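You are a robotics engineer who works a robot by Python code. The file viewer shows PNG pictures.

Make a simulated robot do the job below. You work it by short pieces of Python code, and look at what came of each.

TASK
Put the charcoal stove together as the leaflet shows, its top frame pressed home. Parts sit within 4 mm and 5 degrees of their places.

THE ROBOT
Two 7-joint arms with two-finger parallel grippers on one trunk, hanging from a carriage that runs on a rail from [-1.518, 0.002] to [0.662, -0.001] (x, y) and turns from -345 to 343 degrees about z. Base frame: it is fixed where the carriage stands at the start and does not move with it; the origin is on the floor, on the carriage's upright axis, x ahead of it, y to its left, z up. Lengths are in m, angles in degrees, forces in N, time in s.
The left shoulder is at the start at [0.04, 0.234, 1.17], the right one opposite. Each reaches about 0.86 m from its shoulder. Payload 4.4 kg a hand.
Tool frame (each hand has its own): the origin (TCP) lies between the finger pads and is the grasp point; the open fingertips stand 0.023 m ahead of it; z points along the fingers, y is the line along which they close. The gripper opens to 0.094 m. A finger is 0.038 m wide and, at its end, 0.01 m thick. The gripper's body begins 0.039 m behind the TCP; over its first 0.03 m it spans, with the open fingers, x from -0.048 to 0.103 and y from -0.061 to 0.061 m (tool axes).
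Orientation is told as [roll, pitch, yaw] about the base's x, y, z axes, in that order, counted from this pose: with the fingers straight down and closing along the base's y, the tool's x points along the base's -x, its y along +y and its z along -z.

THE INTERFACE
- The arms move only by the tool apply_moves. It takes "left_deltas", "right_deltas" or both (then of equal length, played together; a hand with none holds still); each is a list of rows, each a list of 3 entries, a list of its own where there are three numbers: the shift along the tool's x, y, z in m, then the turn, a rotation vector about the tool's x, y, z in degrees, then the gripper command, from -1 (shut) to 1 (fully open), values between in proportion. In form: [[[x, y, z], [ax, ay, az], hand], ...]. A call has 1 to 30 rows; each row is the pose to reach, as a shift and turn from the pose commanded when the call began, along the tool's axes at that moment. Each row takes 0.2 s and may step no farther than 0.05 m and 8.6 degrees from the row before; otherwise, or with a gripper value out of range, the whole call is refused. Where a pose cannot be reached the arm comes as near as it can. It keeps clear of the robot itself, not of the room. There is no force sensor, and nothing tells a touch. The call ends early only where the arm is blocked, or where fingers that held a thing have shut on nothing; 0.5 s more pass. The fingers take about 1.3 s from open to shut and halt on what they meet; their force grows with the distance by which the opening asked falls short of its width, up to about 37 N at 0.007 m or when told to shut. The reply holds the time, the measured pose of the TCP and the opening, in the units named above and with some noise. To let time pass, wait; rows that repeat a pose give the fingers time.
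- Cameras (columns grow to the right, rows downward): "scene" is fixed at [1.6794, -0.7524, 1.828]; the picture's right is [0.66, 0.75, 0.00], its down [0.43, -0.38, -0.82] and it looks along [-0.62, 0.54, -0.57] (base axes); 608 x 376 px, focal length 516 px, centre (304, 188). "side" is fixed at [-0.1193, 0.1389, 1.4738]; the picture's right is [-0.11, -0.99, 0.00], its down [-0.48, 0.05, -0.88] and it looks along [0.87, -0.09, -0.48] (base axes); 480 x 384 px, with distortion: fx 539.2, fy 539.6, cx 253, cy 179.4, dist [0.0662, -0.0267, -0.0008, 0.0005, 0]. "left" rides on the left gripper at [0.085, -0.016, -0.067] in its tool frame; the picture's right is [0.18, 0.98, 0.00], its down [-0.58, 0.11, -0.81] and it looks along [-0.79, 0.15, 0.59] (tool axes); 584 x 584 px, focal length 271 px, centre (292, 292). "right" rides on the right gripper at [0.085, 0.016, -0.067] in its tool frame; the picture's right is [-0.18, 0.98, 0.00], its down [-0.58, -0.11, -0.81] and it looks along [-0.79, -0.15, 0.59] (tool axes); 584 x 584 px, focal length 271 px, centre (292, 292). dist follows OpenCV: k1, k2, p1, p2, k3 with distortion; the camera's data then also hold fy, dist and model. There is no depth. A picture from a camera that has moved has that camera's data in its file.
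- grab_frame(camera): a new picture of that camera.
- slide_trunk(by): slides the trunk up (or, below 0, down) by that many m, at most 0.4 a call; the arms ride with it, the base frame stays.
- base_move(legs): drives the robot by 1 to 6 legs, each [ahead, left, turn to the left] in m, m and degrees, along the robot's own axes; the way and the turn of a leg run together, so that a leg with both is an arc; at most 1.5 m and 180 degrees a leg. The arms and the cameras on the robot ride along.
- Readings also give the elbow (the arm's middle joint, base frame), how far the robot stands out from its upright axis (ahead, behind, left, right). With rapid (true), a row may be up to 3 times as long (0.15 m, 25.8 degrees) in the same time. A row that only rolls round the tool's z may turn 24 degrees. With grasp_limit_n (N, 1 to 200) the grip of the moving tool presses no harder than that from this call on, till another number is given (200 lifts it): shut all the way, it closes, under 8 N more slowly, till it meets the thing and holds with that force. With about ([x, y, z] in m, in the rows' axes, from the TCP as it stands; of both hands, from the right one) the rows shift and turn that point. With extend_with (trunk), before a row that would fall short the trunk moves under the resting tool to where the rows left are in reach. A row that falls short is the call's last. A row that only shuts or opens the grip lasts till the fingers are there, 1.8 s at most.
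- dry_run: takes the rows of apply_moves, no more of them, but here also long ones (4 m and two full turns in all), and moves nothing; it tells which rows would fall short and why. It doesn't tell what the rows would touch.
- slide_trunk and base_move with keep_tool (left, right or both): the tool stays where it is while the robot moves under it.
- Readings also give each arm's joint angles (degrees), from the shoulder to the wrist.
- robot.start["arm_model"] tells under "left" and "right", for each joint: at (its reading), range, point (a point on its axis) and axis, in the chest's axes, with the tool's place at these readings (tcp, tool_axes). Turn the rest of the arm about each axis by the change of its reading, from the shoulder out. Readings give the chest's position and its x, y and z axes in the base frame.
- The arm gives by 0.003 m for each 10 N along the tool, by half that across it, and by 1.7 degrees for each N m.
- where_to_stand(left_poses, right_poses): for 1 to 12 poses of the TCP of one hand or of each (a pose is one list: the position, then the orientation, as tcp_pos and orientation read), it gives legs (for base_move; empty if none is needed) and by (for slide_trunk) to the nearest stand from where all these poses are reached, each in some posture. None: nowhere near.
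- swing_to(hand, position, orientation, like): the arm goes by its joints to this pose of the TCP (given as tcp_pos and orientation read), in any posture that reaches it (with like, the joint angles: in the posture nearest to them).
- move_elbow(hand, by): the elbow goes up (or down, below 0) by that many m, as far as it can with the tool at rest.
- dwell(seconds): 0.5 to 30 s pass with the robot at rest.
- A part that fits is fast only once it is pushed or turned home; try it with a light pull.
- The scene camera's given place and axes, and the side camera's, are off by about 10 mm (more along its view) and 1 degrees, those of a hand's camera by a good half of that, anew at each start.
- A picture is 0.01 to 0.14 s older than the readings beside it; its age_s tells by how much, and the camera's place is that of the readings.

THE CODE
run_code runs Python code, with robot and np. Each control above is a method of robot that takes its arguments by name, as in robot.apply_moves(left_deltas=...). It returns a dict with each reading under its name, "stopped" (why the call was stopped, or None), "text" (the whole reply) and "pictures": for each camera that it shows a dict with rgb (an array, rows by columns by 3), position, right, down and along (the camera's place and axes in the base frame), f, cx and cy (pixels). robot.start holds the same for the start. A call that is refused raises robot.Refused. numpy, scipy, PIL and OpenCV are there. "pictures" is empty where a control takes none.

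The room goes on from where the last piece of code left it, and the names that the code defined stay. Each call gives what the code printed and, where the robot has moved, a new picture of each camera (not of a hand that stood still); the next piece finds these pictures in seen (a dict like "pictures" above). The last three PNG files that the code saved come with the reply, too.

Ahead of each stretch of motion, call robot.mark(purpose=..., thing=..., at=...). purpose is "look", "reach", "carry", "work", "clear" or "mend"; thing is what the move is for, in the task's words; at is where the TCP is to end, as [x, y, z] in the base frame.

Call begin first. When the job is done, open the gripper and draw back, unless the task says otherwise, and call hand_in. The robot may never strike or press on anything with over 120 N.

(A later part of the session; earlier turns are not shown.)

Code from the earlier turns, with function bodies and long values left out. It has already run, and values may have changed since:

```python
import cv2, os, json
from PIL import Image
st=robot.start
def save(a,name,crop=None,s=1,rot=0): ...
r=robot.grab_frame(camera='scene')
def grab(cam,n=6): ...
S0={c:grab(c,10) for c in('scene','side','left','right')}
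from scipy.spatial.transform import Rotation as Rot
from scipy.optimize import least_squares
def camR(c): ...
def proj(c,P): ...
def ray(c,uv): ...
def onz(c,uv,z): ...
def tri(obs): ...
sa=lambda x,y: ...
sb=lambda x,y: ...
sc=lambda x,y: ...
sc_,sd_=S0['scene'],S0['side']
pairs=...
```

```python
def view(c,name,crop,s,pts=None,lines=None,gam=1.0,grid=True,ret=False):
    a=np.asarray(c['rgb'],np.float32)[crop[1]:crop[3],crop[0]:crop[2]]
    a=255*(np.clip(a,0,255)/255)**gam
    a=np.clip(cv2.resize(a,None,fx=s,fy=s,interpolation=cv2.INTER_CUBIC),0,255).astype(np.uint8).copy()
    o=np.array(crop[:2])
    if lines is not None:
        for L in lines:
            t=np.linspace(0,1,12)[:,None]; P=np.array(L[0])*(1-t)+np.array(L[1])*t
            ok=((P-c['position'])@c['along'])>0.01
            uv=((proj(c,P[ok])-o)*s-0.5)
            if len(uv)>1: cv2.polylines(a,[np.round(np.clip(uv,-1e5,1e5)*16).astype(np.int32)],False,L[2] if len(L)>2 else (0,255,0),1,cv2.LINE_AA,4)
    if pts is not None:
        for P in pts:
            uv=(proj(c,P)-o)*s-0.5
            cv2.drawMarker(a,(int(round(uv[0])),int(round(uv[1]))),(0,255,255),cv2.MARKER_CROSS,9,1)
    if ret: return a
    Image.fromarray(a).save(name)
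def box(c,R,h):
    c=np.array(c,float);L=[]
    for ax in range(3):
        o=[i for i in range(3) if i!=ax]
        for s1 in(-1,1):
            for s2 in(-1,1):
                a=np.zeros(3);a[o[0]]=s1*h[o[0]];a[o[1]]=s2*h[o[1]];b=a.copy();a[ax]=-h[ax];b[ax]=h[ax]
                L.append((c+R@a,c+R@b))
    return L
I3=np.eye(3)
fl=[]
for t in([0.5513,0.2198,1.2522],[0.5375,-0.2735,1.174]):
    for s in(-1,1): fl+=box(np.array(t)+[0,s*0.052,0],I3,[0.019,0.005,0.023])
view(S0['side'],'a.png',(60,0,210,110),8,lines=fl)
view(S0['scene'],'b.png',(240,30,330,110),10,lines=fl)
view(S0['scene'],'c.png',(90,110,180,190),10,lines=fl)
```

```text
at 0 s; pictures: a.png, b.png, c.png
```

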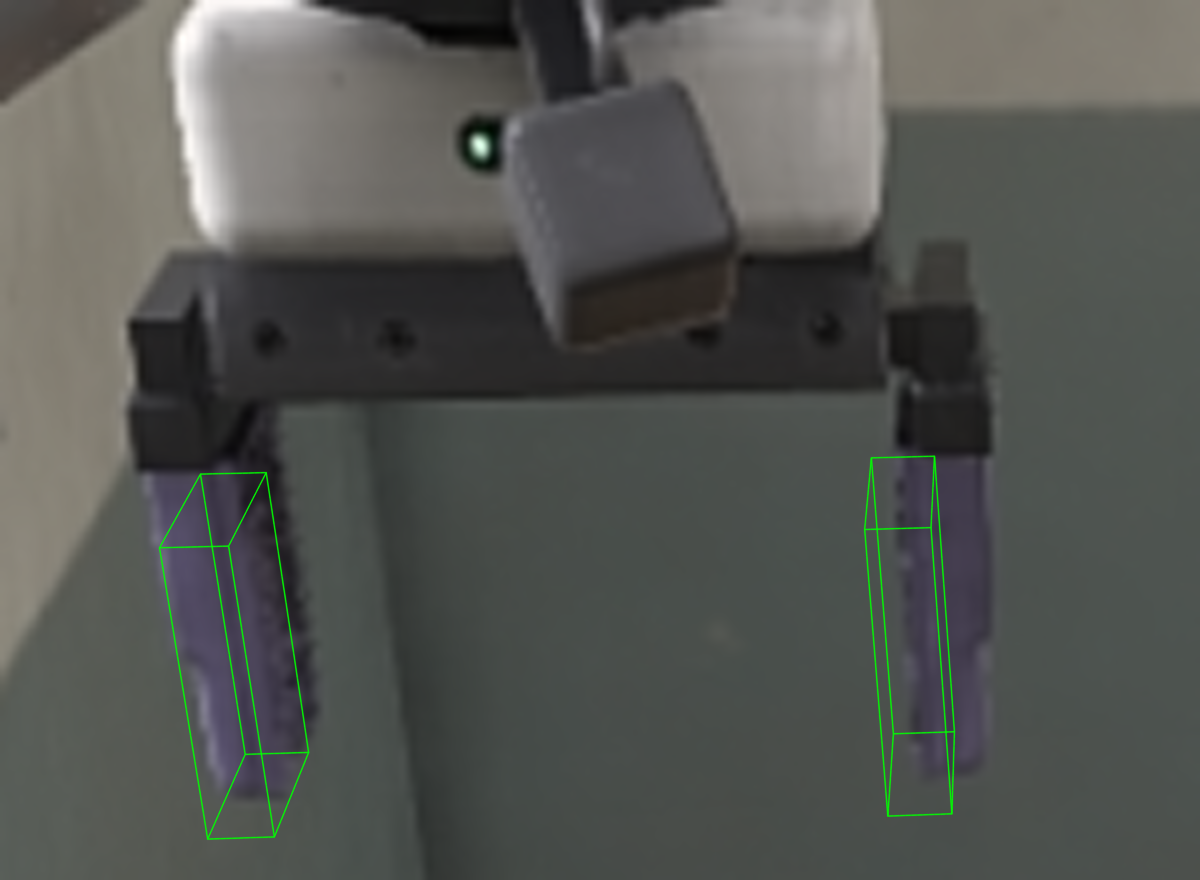

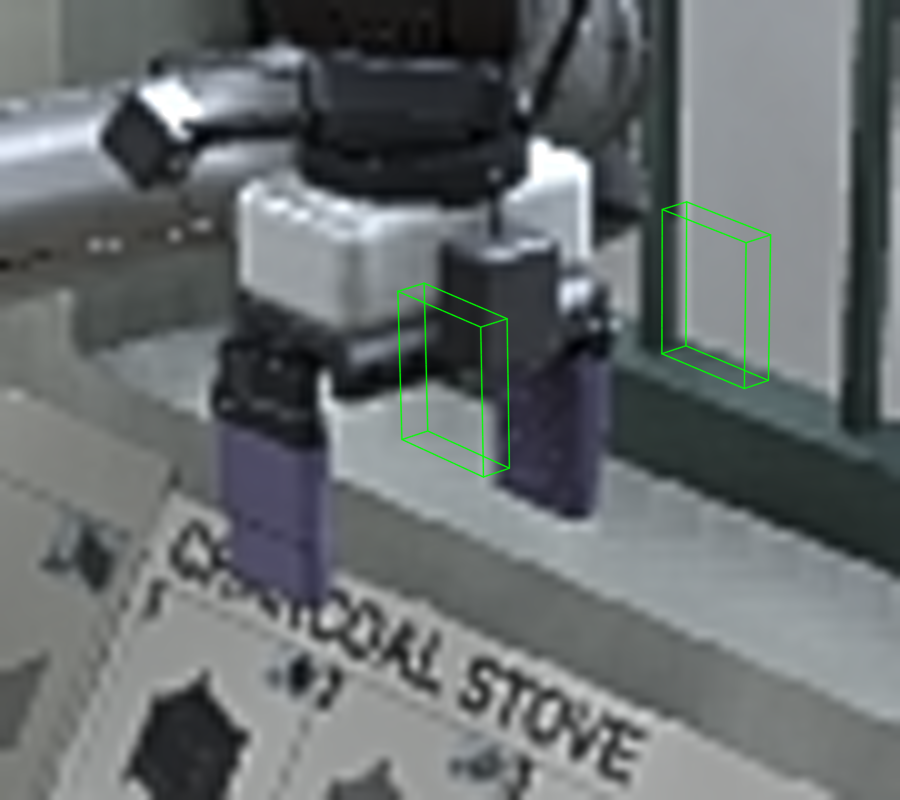

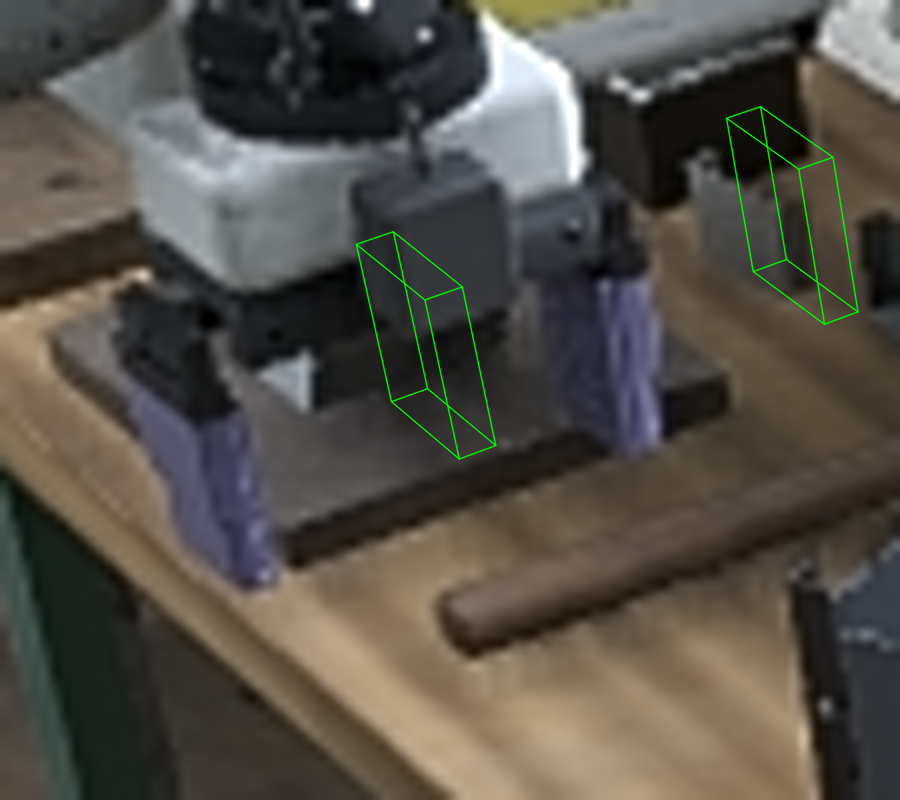

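```python
VIEWS={k:dict(S0[k],kind=k) for k in S0}
OBS=[]  # (view, point, uv, sigma)
def add(v,tf,d,sig=0.5):
    for n,xy in d.items():
        OBS[:]=[o for o in OBS if not(o[0]==v and o[1]==n)]
        OBS.append((v,n,np.array(tf(*xy),float),sig))
def TF(x0,y0,s): return lambda x,y:(x0+x/s,y0+y/s)
add('scene',sa,{'fFL':(1303,598),'fNL':(1033,424),'fNR':(799,547),'fFR':(1063,735),'fiNR':(877,548),'fiNL':(1030,470),'fiFL':(1225,592),'fiFR':(1065,682),
 'bdNR':(396,770),'rvFa':(388,360),'rvFb':(402,500),'kNR':(345,590),'kFR':(408,672),'kFL':(735,562),'kNL':(668,485),'lfC':(1003,432)})
add('scene',sb,{'ga':(308,150),'gb':(668,127),'gc':(749,327),'gd':(361,358),'knob':(870,485),'bdFR':(404,992)})
add('scene',TF(0,0,1),{'tFL':(553,291),'lfT':(338.8,116.8)},1)
add('side',sc,{'fFL':(175,484),'fNL':(162,730),'fNR':(549,707),'fFR':(509,465),'gb':(52,395),'gc':(220,279),'gd':(495,357),'knob':(310,175),'bdNL':(124,808),
 'fiFL':(229,511),'fiFR':(457,497),'fiNR':(479,671),'fiNL':(228,688)})
add('side',TF(0,0,1),{'tFL':(93,118),'lfT':(48.5,144)},1)
add('side',sc,{'lfC':(140,833)})
add('left',TF(0,0,4),{'fNR':(718,522),'fNL':(1083,587),'fFL':(1043,908),'fFR':(772,871),'fiNR':(788,601),'fiNL':(1017,634),'fiFL':(1000,870),'fiFR':(812,842),
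 'ga':(920,898),'gb':(1122,1034),'gc':(996,1122),'gd':(797,1012),'bdNR':(133,349),'bdNL':(1120,533),'kFR':(157,232),'kNL':(680,222),'kFL':(671,440),'knob':(927,1205),'lfC':(1112,487)})
add('right',TF(360,0,4),{'kNR':(442,193),'kFR':(323,485),'kFL':(815,499),'bdNR':(181,612),'fNR':(843,574),'fFR':(608,962),'fiFR':(695,913),'rvFb':(646,161),'rvFa':(834,257),'ga':(740,950)})
Lt=np.array([0.5513,0.2198,1.2522]);Rt=np.array([0.5375,-0.2735,1.174])
KNOWN={'L1':Lt+[.017,-.052,-.022],'L2':Lt+[.017,.052,-.022],'R1':Rt+[.017,-.052,-.022],'R2':Rt+[.017,.052,-.022],'L3':Lt+[-.017,.052,-.022],'L4':Lt+[-.017,-.052,-.022]}
add('scene',TF(0,0,1),{'L1':(272,90.3),'L2':(298.2,82),'R1':(116,168.8),'R2':(154,155.7)},0.8)
add('side',TF(0,0,1),{'L3':(91.5,99.6),'L4':(178.75,96.9)},1.2)
def corr(c,x):
    R=camR(c); q=dict(c); q['position']=c['position']+R.T@x[:3]
    R2=Rot.from_rotvec(x[3:6]).as_matrix().T@R
    q['right'],q['down'],q['along']=R2; return q
KINDS=['scene','side','left','right']
CAL={k:np.zeros(6) for k in KINDS}
def cons(P):
    r=[]
    for g in(['fFL','fNL','fNR','fFR','fiNR','fiNL','fiFL','fiFR'],['ga','gb','gc','gd'],['bdNR','bdNL','bdFR']):
        z=np.array([P[n][2] for n in g]); r+=list((z-z.mean())/0.0005)
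    r+=list((P['rvFa']-P['rvFb'])[:2]/0.0005)
    return r
def BA(cons=cons,verbose=True):
    names=sorted({o[1] for o in OBS}-set(KNOWN))
    names=[n for n in names if sum(o[1]==n for o in OBS)>=2]
    P0=[tri([(corr(VIEWS[o[0]],CAL[VIEWS[o[0]]['kind']]),o[2]) for o in OBS if o[1]==n])[0] for n in names]
    hv=[v for v in VIEWS if VIEWS[v]['kind'] in('left','right') and any(o[0]==v for o in OBS)]
    x0=np.r_[np.concatenate([CAL[k] for k in KINDS]),np.zeros(6*len(hv)),np.ravel(P0)]
    ob={v:[o for o in OBS if o[0]==v and (o[1] in names or o[1] in KNOWN)] for v in VIEWS}
    def un(x):
        cal={k:x[6*i:6*i+6] for i,k in enumerate(KINDS)}
        dv={v:x[24+6*i:30+6*i] for i,v in enumerate(hv)}
        P=dict(KNOWN);P.update(zip(names,x[24+6*len(hv):].reshape(-1,3)))
        return cal,dv,P
    def f(x,rep=False):
        cal,dv,P=un(x);r=[]
        for v,os_ in ob.items():
            if not os_: continue
            c=corr(VIEWS[v],cal[VIEWS[v]['kind']]+dv.get(v,0))
            e=(proj(c,np.array([P[o[1]] for o in os_]))-np.array([o[2] for o in os_]))
            if rep: print(v,'rms',round(float(np.sqrt((e**2).mean())),2),[(o[1],np.round(q,1)) for o,q in zip(os_,e) if np.abs(q).max()>1.2])
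            r+=list((e/np.array([o[3] for o in os_])[:,None]).ravel())
        for k in KINDS:
            s=1 if k in('scene','side') else 0.55
            r+=list(cal[k]/(s*np.array([.008,.008,.015,.017,.017,.017])))
        for v in hv: r+=list(dv[v]/np.array([.0007]*3+[.002]*3))
        return np.array(r+cons(P))
    s=least_squares(f,x0,x_scale=0.001,loss='soft_l1',f_scale=2)
    f(s.x,verbose);cal,dv,P=un(s.x);CAL.update(cal)
    C=np.linalg.pinv(s.jac.T@s.jac);sd=np.sqrt(np.diag(C))
    if verbose:
        for i,k in enumerate(KINDS): print(k,cal[k][:3]*1000,np.degrees(cal[k][3:]),'+-',np.round(sd[6*i:6*i+3]*1000,1),np.round(np.degrees(sd[6*i+3:6*i+6]),2))
    SD=dict(zip(names,sd[24+6*len(hv):].reshape(-1,3)))
    return P,dv,SD
PT,DV,SD=BA()
for n in SD: print(n,PT[n],np.round(SD[n]*1000,1))
```

```text
Traceback (most recent call last):
  File "code5", line 67, in <module>
    PT,DV,SD=BA()
             ~~^^
  File "code5", line 60, in BA
    s=least_squares(f,x0,x_scale=0.001,loss='soft_l1',f_scale=2)
  File "code5", line 59, in f
    return np.array(r+cons(P))
                      ~~~~^^^
  File "code5", line 32, in cons
    z=np.array([P[n][2] for n in g]); r+=list((z-z.mean())/0.0005)
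                ~^^^
KeyError: 'bdFR'
at 0 s; pictures: none, as the robot has not moved
```

```python
def cons(P):
    r=[]
    for g in(['fFL','fNL','fNR','fFR','fiNR','fiNL','fiFL','fiFR'],['ga','gb','gc','gd'],['bdNR','bdNL']):
        z=np.array([P[n][2] for n in g]); r+=list((z-z.mean())/0.0005)
    r+=list((P['rvFa']-P['rvFb'])[:2]/0.0005)
    return r
PT,DV,SD=BA(cons)
for n in SD: print(n,PT[n],np.round(SD[n]*1000,1))
def V(v): return corr(VIEWS[v],CAL[VIEWS[v]['kind']]+DV.get(v,0))
```

```text
scene rms 0.26 []
side rms 0.3 [('L4', array([-1.3, -0.3]))]
left rms 0.28 []
right rms 0.27 []
scene [ 9.162  -5.6602 11.9386] [ 1.3967  1.5884 -0.0045] +- [7.7 6.1 6.1] [0.24 0.28 0.19]
side [-7.1937 -3.7442  5.5094] [-0.6337  0.2701 -0.117 ] +- [4.  3.1 4.6] [0.25 0.28 0.26]
left [ 0.1621  1.8795 -7.7438] [-0.8358 -0.0763  0.6649] +- [2.8 2.6 2.3] [0.3  0.31 0.31]
right [ 1.1986  0.3055 -0.3939] [ 0.2722  0.0799 -0.062 ] +- [2.4 3.1 3.3] [0.29 0.3  0.31]
bdNL [0.6734 0.2246 0.8554] [2.7 2.1 2.3]
bdNR [ 0.6722 -0.134   0.8555] [2.5 1.9 2.3]
fFL [0.8575 0.2095 0.878 ] [2.8 2.4 2.3]
fFR [0.8567 0.0702 0.8781] [2.7 2.1 2.3]
fNL [0.6866 0.2108 0.8783] [2.4 2.  2.2]
fNR [0.6862 0.0696 0.8779] [2.3 1.8 2.2]
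fiFL [0.8345 0.1864 0.8782] [2.7 2.3 2.3]
fiFR [0.8328 0.0935 0.8784] [2.6 2.1 2.3]
fiNL [0.7106 0.1864 0.8781] [2.4 2.  2.2]
fiNR [0.7123 0.0936 0.8782] [2.4 1.8 2.3]
ga [0.8767 0.1416 0.8621] [2.7 2.4 2.6]
gb [0.9652 0.2676 0.862 ] [3.1 2.9 2.7]
gc [1.0689 0.1936 0.8622] [3.3 3.1 2.7]
gd [0.9787 0.0671 0.8621] [3.1 2.7 2.7]
kFL [0.6642 0.0543 0.8678] [2.4 1.8 2.3]
kFR [ 0.6312 -0.1     0.8668] [2.4 1.8 2.3]
kNL [0.5986 0.0682 0.865 ] [2.4 1.8 2.6]
kNR [ 0.5642 -0.0847  0.8633] [2.4 1.9 2.7]
knob [1.1612 0.1476 0.8741] [3.5 3.4 3.2]
lfC [0.6571 0.2187 0.856 ] [2.5 2.  2.5]
lfT [0.6563 0.3687 1.1152] [3.7 2.3 2.2]
rvFa [ 0.5594 -0.0501  0.966 ] [2.3 1.9 2.1]
rvFb [ 0.5592 -0.0501  0.8905] [2.3 1.9 2.5]
tFL [1.3989 0.4464 0.8461] [4.8 5.8 4.7]
at 0 s; pictures: none, as the robot has not moved
```

```python
def rect(c,O,ex,ey,w,h,res,gam=1):
    u,v=np.meshgrid((np.arange(int(w/res))+.5)*res,(np.arange(int(h/res))+.5)*res)
    P=np.array(O)+u[...,None]*np.array(ex)+v[...,None]*np.array(ey)
    uv=(proj(c,P)-0.5).astype(np.float32)
    uv[((P-c['position'])@c['along'])<0.01]=-100
    a=cv2.remap(np.asarray(c['rgb'],np.float32),uv[...,0],uv[...,1],cv2.INTER_CUBIC)
    return 255*(np.clip(a,0,255)/255)**gam
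ey=PT['lfC']-PT['lfT'];H=np.linalg.norm(ey);ey/=H;print(H)
O=PT['lfT']-[0.42,0,0]
save(rect(V('side'),O,[1,0,0],ey,0.43,H,0.0003),'a.png')
save(rect(V('scene'),O,[1,0,0],ey,0.43,H,0.0003),'b.png')
save(rect(V('left'),O+[.22,0,0],[1,0,0],ey,0.21,H,0.00022),'c.png')
```

```text
0.29949456363068067
at 0 s; pictures: a.png, b.png, c.png
```

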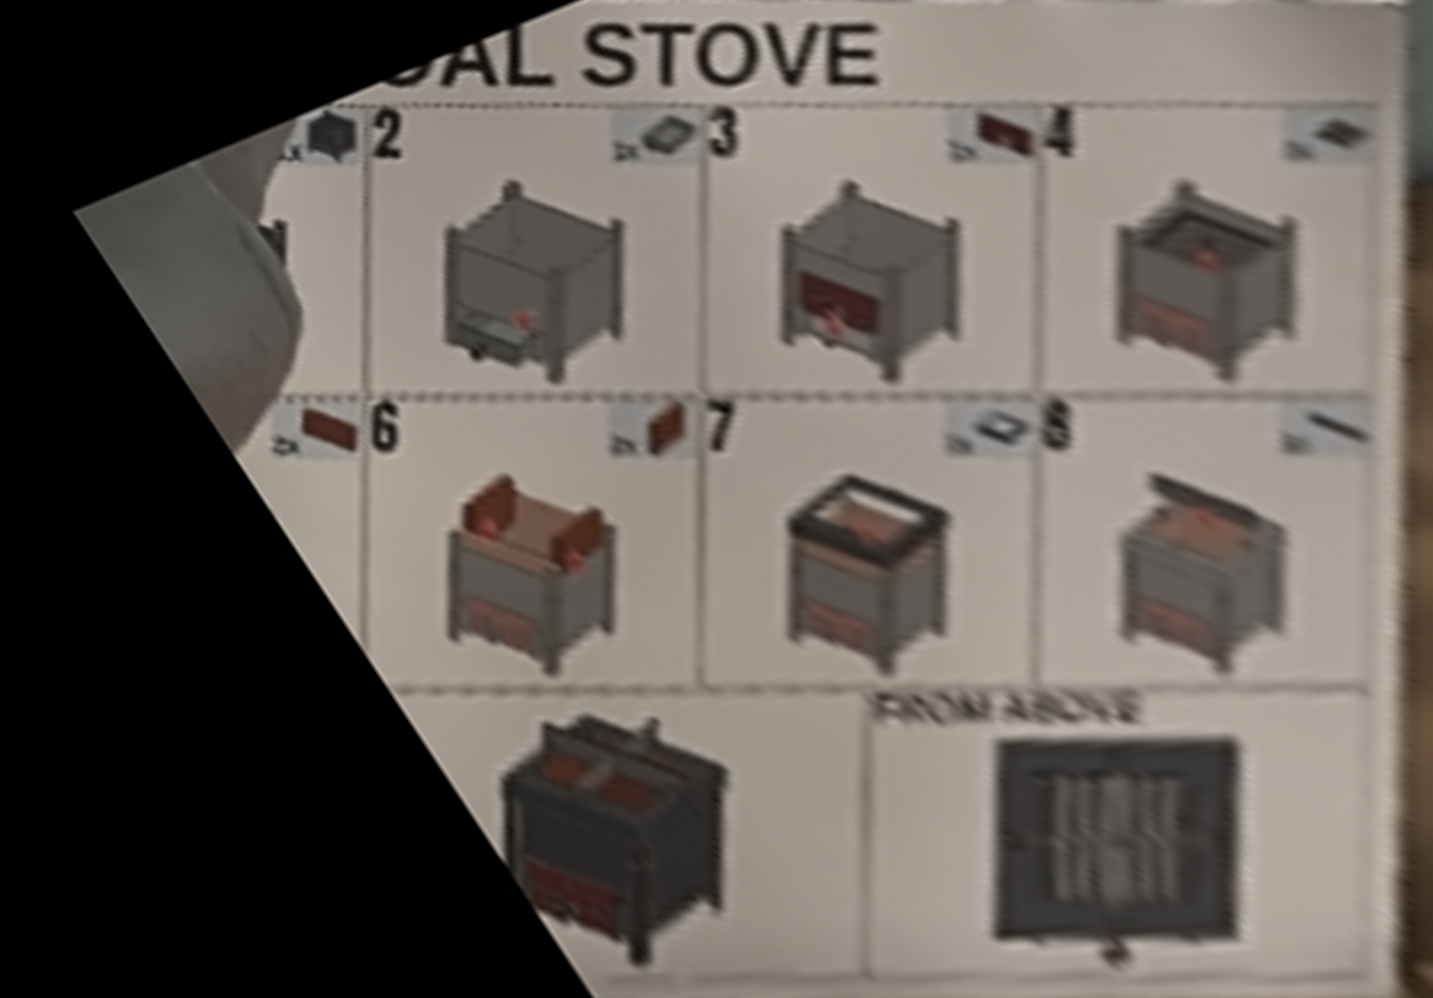

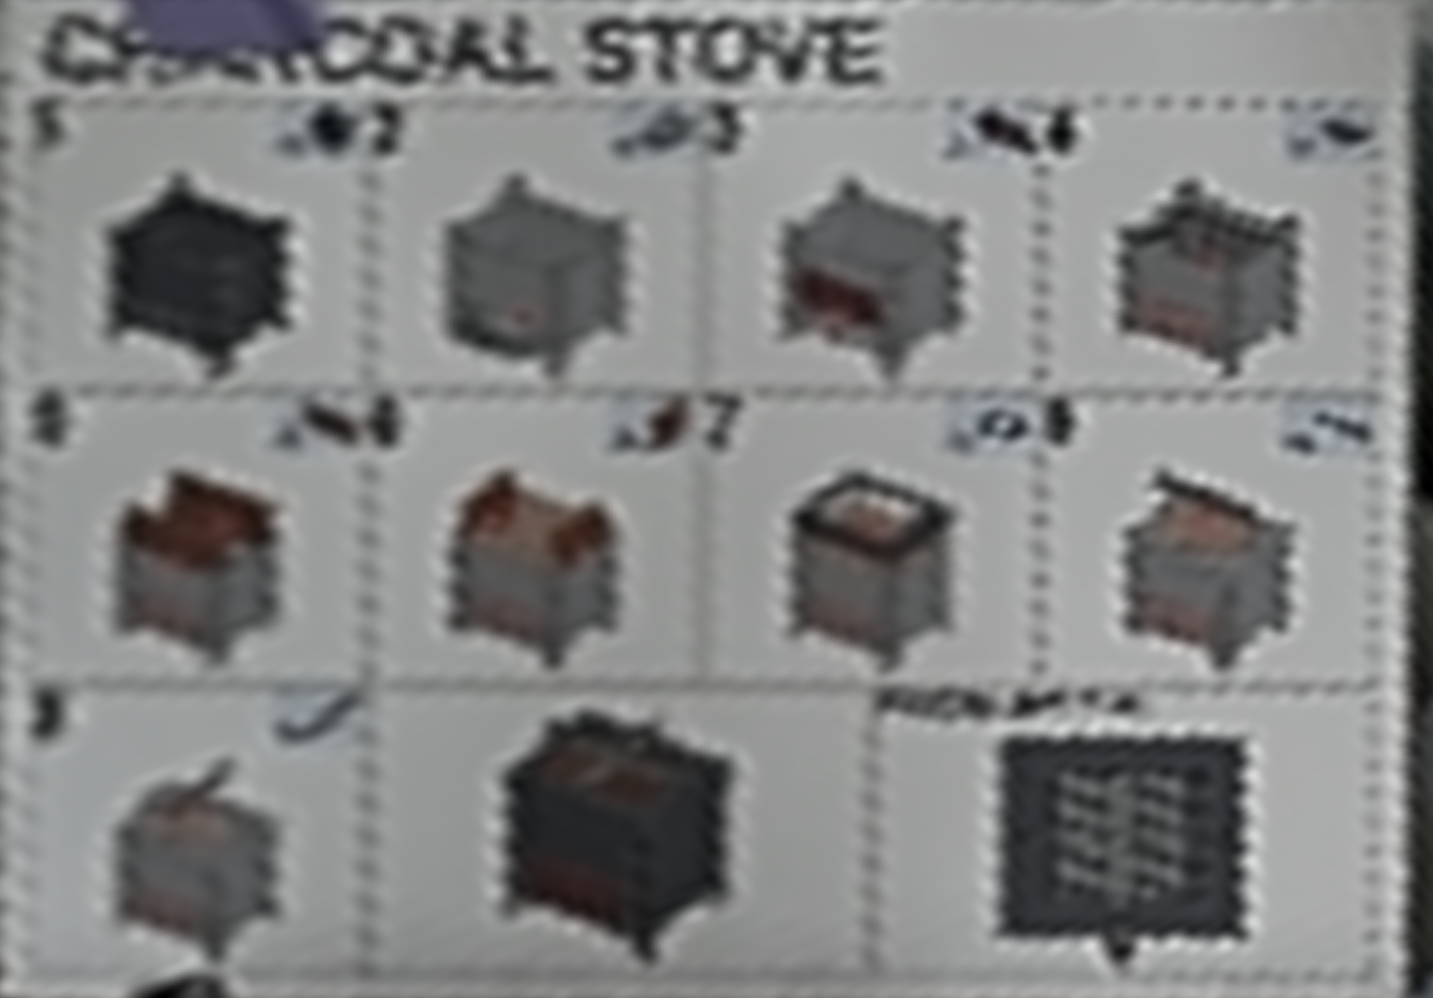

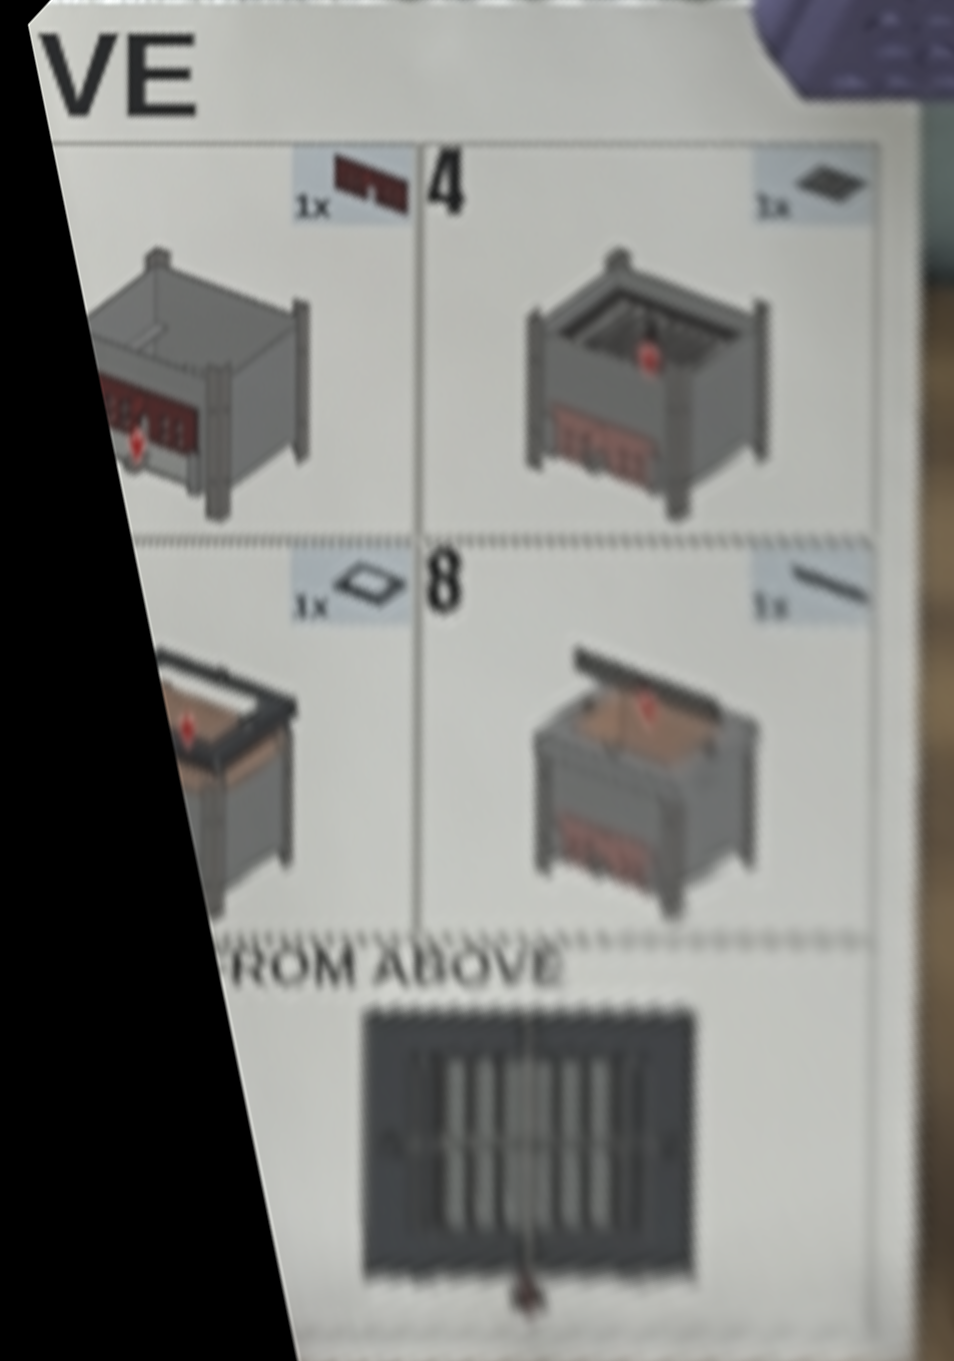

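```python
view(V('side'),'a.png',(245,210,415,325),8,gam=0.6)
view(V('scene'),'b.png',(162,142,250,226),14,gam=0.6)
view(V('right'),'c.png',(484,0,584,100),11,gam=0.6)
```

```text
at 0 s; pictures: a.png, b.png, c.png
```

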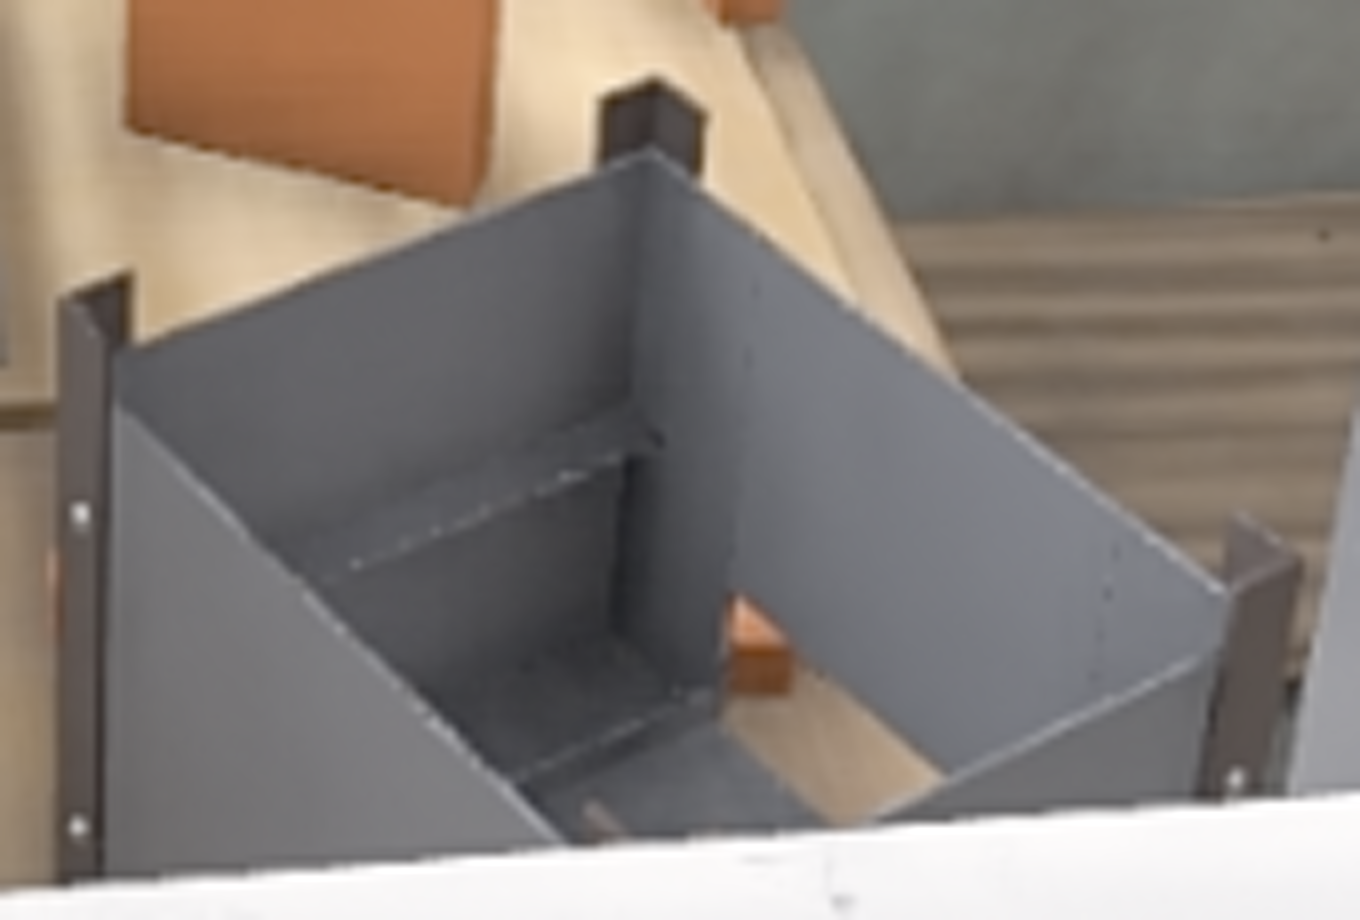

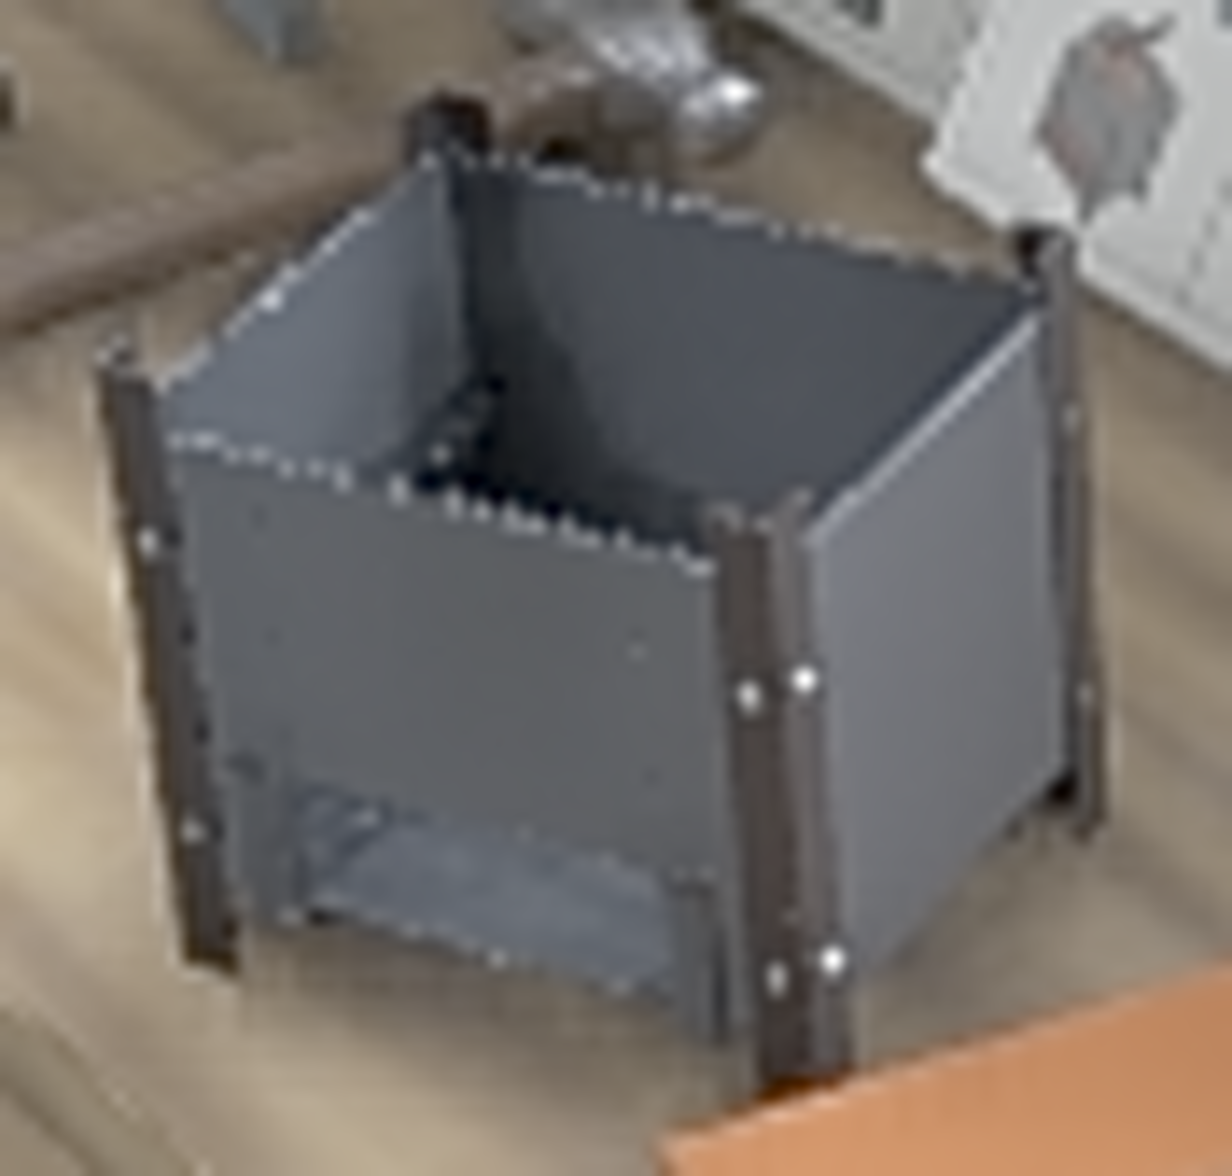

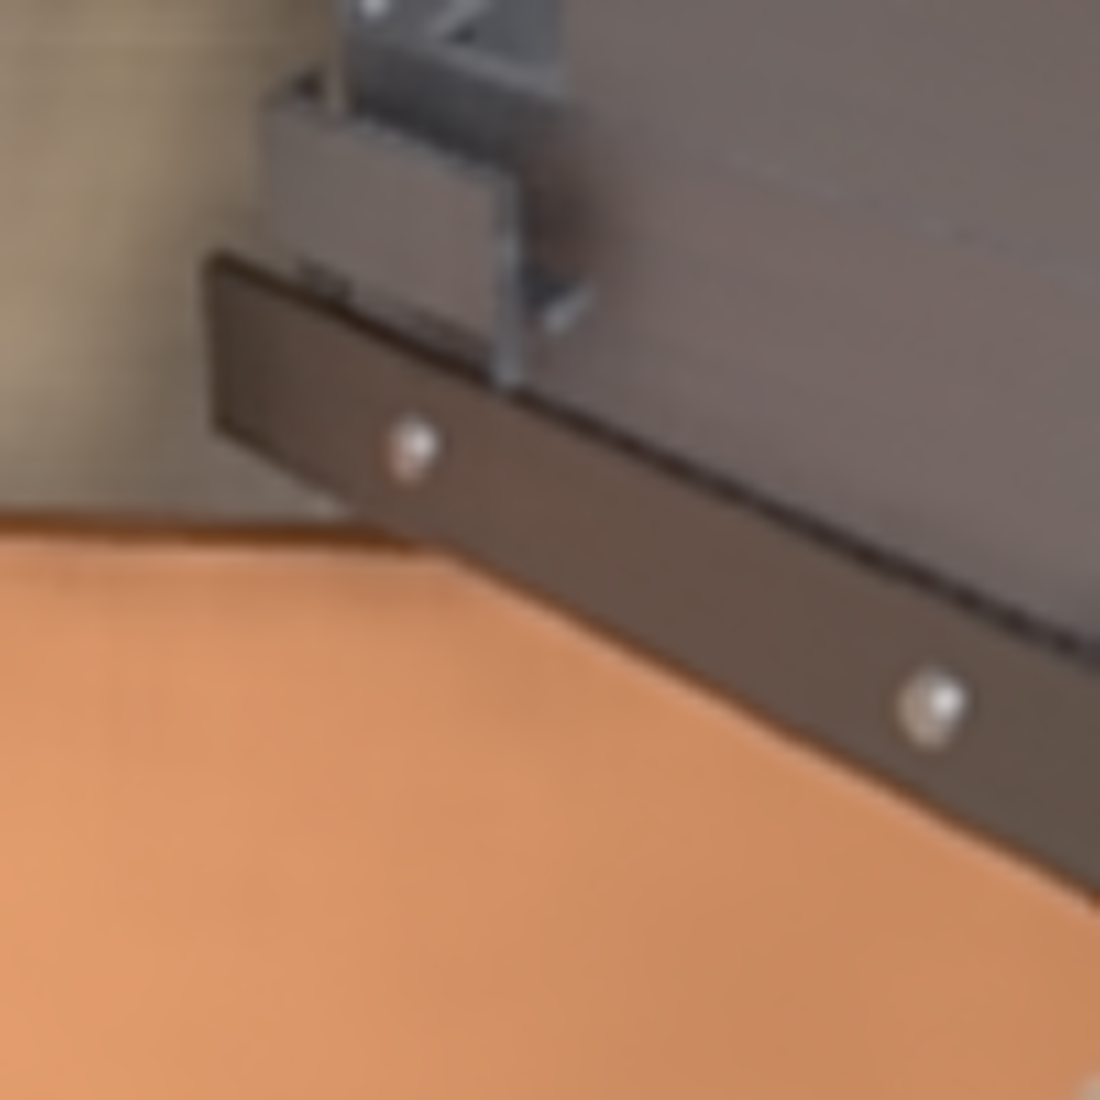

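```python
def Rz(d): return Rot.from_euler('z',d,degrees=True).as_matrix()
def Rx(d): return Rot.from_euler('x',d,degrees=True).as_matrix()
def Ry(d): return Rot.from_euler('y',d,degrees=True).as_matrix()
t1,t2,t3=TF(245,210,8),TF(162,142,14),TF(484,0,11)
def bpts(x):
    bx,by,ps,a,b,w,r,zt,z1,z2,z0=x
    L={}
    for su,nu in((1,'R'),(-1,'L')):
        for sv,nv in((-1,'F'),(1,'B')):
            n=nv+nu
            L[n+'top']=(su*a,sv*b,zt);L[n+'topu']=(su*(a-w),sv*b,zt);L[n+'topv']=(su*a,sv*(b-w),zt)
            L[n+'bot']=(su*a,sv*b,z0);L[n+'botu']=(su*(a-w),sv*b,z0);L[n+'botv']=(su*a,sv*(b-w),z0)
            for z,k in((z1,'1'),(z2,'2')):
                L[n+'f'+k]=(su*(a-r),sv*(b+.0005),z);L[n+'s'+k]=(su*(a+.0005),sv*(b-r),z)
    return {k:np.array([bx,by,0])+Rz(ps)@np.array(v) for k,v in L.items()}
BO=[('side',t1,{'FRtop':(655,77),'FRtopv':(600,98),'FRtopu':(708,117),'BRtop':(58,300),'BRtopv':(130,271),'FLtop':(1303,557),'FLtopu':(1242,511),'BRf2':(80,513),'BRf1':(78,826),'FLs2':(1235,777)}),
('scene',t2,{'FLf2':(148,542),'FLf1':(192,830),'FRf2':(750,694),'FRf1':(776,976),'FRs2':(804,679),'FRs1':(831,960),'BRs2':(1072,414),'BRs1':(1085,693),'BLtop':(440,92),'FLbot':(185,960),'FLbotu':(237,972)}),
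('right',t3,{'FRf1':(413,448),'FRf2':(931,707),'FRbot':(215,428)})]
def fb(x):
    P=bpts(x);return np.concatenate([proj(V(v),P[k])-tf(*xy) for v,tf,d in BO for k,xy in d.items()])
s=least_squares(fb,[.47,-.02,28,.085,.07,.016,.008,1.0,.89,.966,.85]);XB=s.x;print(XB,np.round(s.fun,1))
def toB(P): return Rz(-XB[2])@(np.array(P)-[XB[0],XB[1],0])
def frB(p): return np.array([XB[0],XB[1],0])+Rz(XB[2])@np.array(p,float)
def onB(c,uv,ax,val):
    o=toB(c['position']);d=Rz(-XB[2])@ray(c,uv);return o+d*(val-o[ax])/d[ax]
a,b=XB[3:5]
for n,xy in {'wall corner':(650,157),'ledge':(632,405),'ledge2':(664,435),'open top':(735,592),'open bot':(722,728),'guide':(705,683),'floor corner':(615,635),'seam':(750,320),'seamL':(1108,592),'opentop2':(945,777)}.items(): print(n,onB(V('side'),t1(*xy),1,-b+.005))
for n,xy in {'openTL':(290,790),'openTR':(668,870),'openBL':(305,905),'openBR':(672,1000)}.items(): print(n,onB(V('scene'),t2(*xy),1,-b+.003))
view(V('side'),'a.png',(140,110,240,210),12,gam=0.7)
view(V('side'),'b.png',(235,118,355,243),10,gam=0.7)
view(V('scene'),'c.png',(402,262,482,322),16,gam=0.7)
```

```text
[ 0.4618 -0.0216 25.7578  0.0831  0.0678  0.0144  0.008   1.0094  0.8909  0.9665  0.8508] [ 0.  -0.1 -0.5  0.  -0.6 -0.6  0.2 -0.1 -0.3  0.3 -0.4  0.3 -0.9 -0.  -0.1  0.  -0.1  0.  -0.4  0.  -0.3  0.  -0.5 -0.3 -0.4 -0.3 -0.3  0.1 -0.4 -0.1 -0.5
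  0.3 -0.8 -0.3 -0.5 -0.4 -1.1 -0.3 -0.5  0.  -0.4  0.2 -0.3  0.  -0.2  0.  -0.   0.1]
wall corner [ 0.077  -0.0628  0.9959]
ledge [ 0.0762 -0.0628  0.9365]
ledge2 [ 0.0661 -0.0628  0.9358]
open top [ 0.0418 -0.0628  0.9136]
open bot [ 0.0416 -0.0628  0.8788]
guide [ 0.0477 -0.0628  0.8859]
floor corner [ 0.0755 -0.0628  0.8776]
seam [ 0.0451 -0.0628  0.9775]
seamL [-0.0493 -0.0628  0.9801]
opentop2 [-0.0182 -0.0628  0.9132]
openTL [-0.048  -0.0648  0.9055]
openTR [ 0.049  -0.0648  0.9101]
openBL [-0.0482 -0.0648  0.8739]
openBR [ 0.0466 -0.0648  0.8741]
at 0 s; pictures: a.png, b.png, c.png
```

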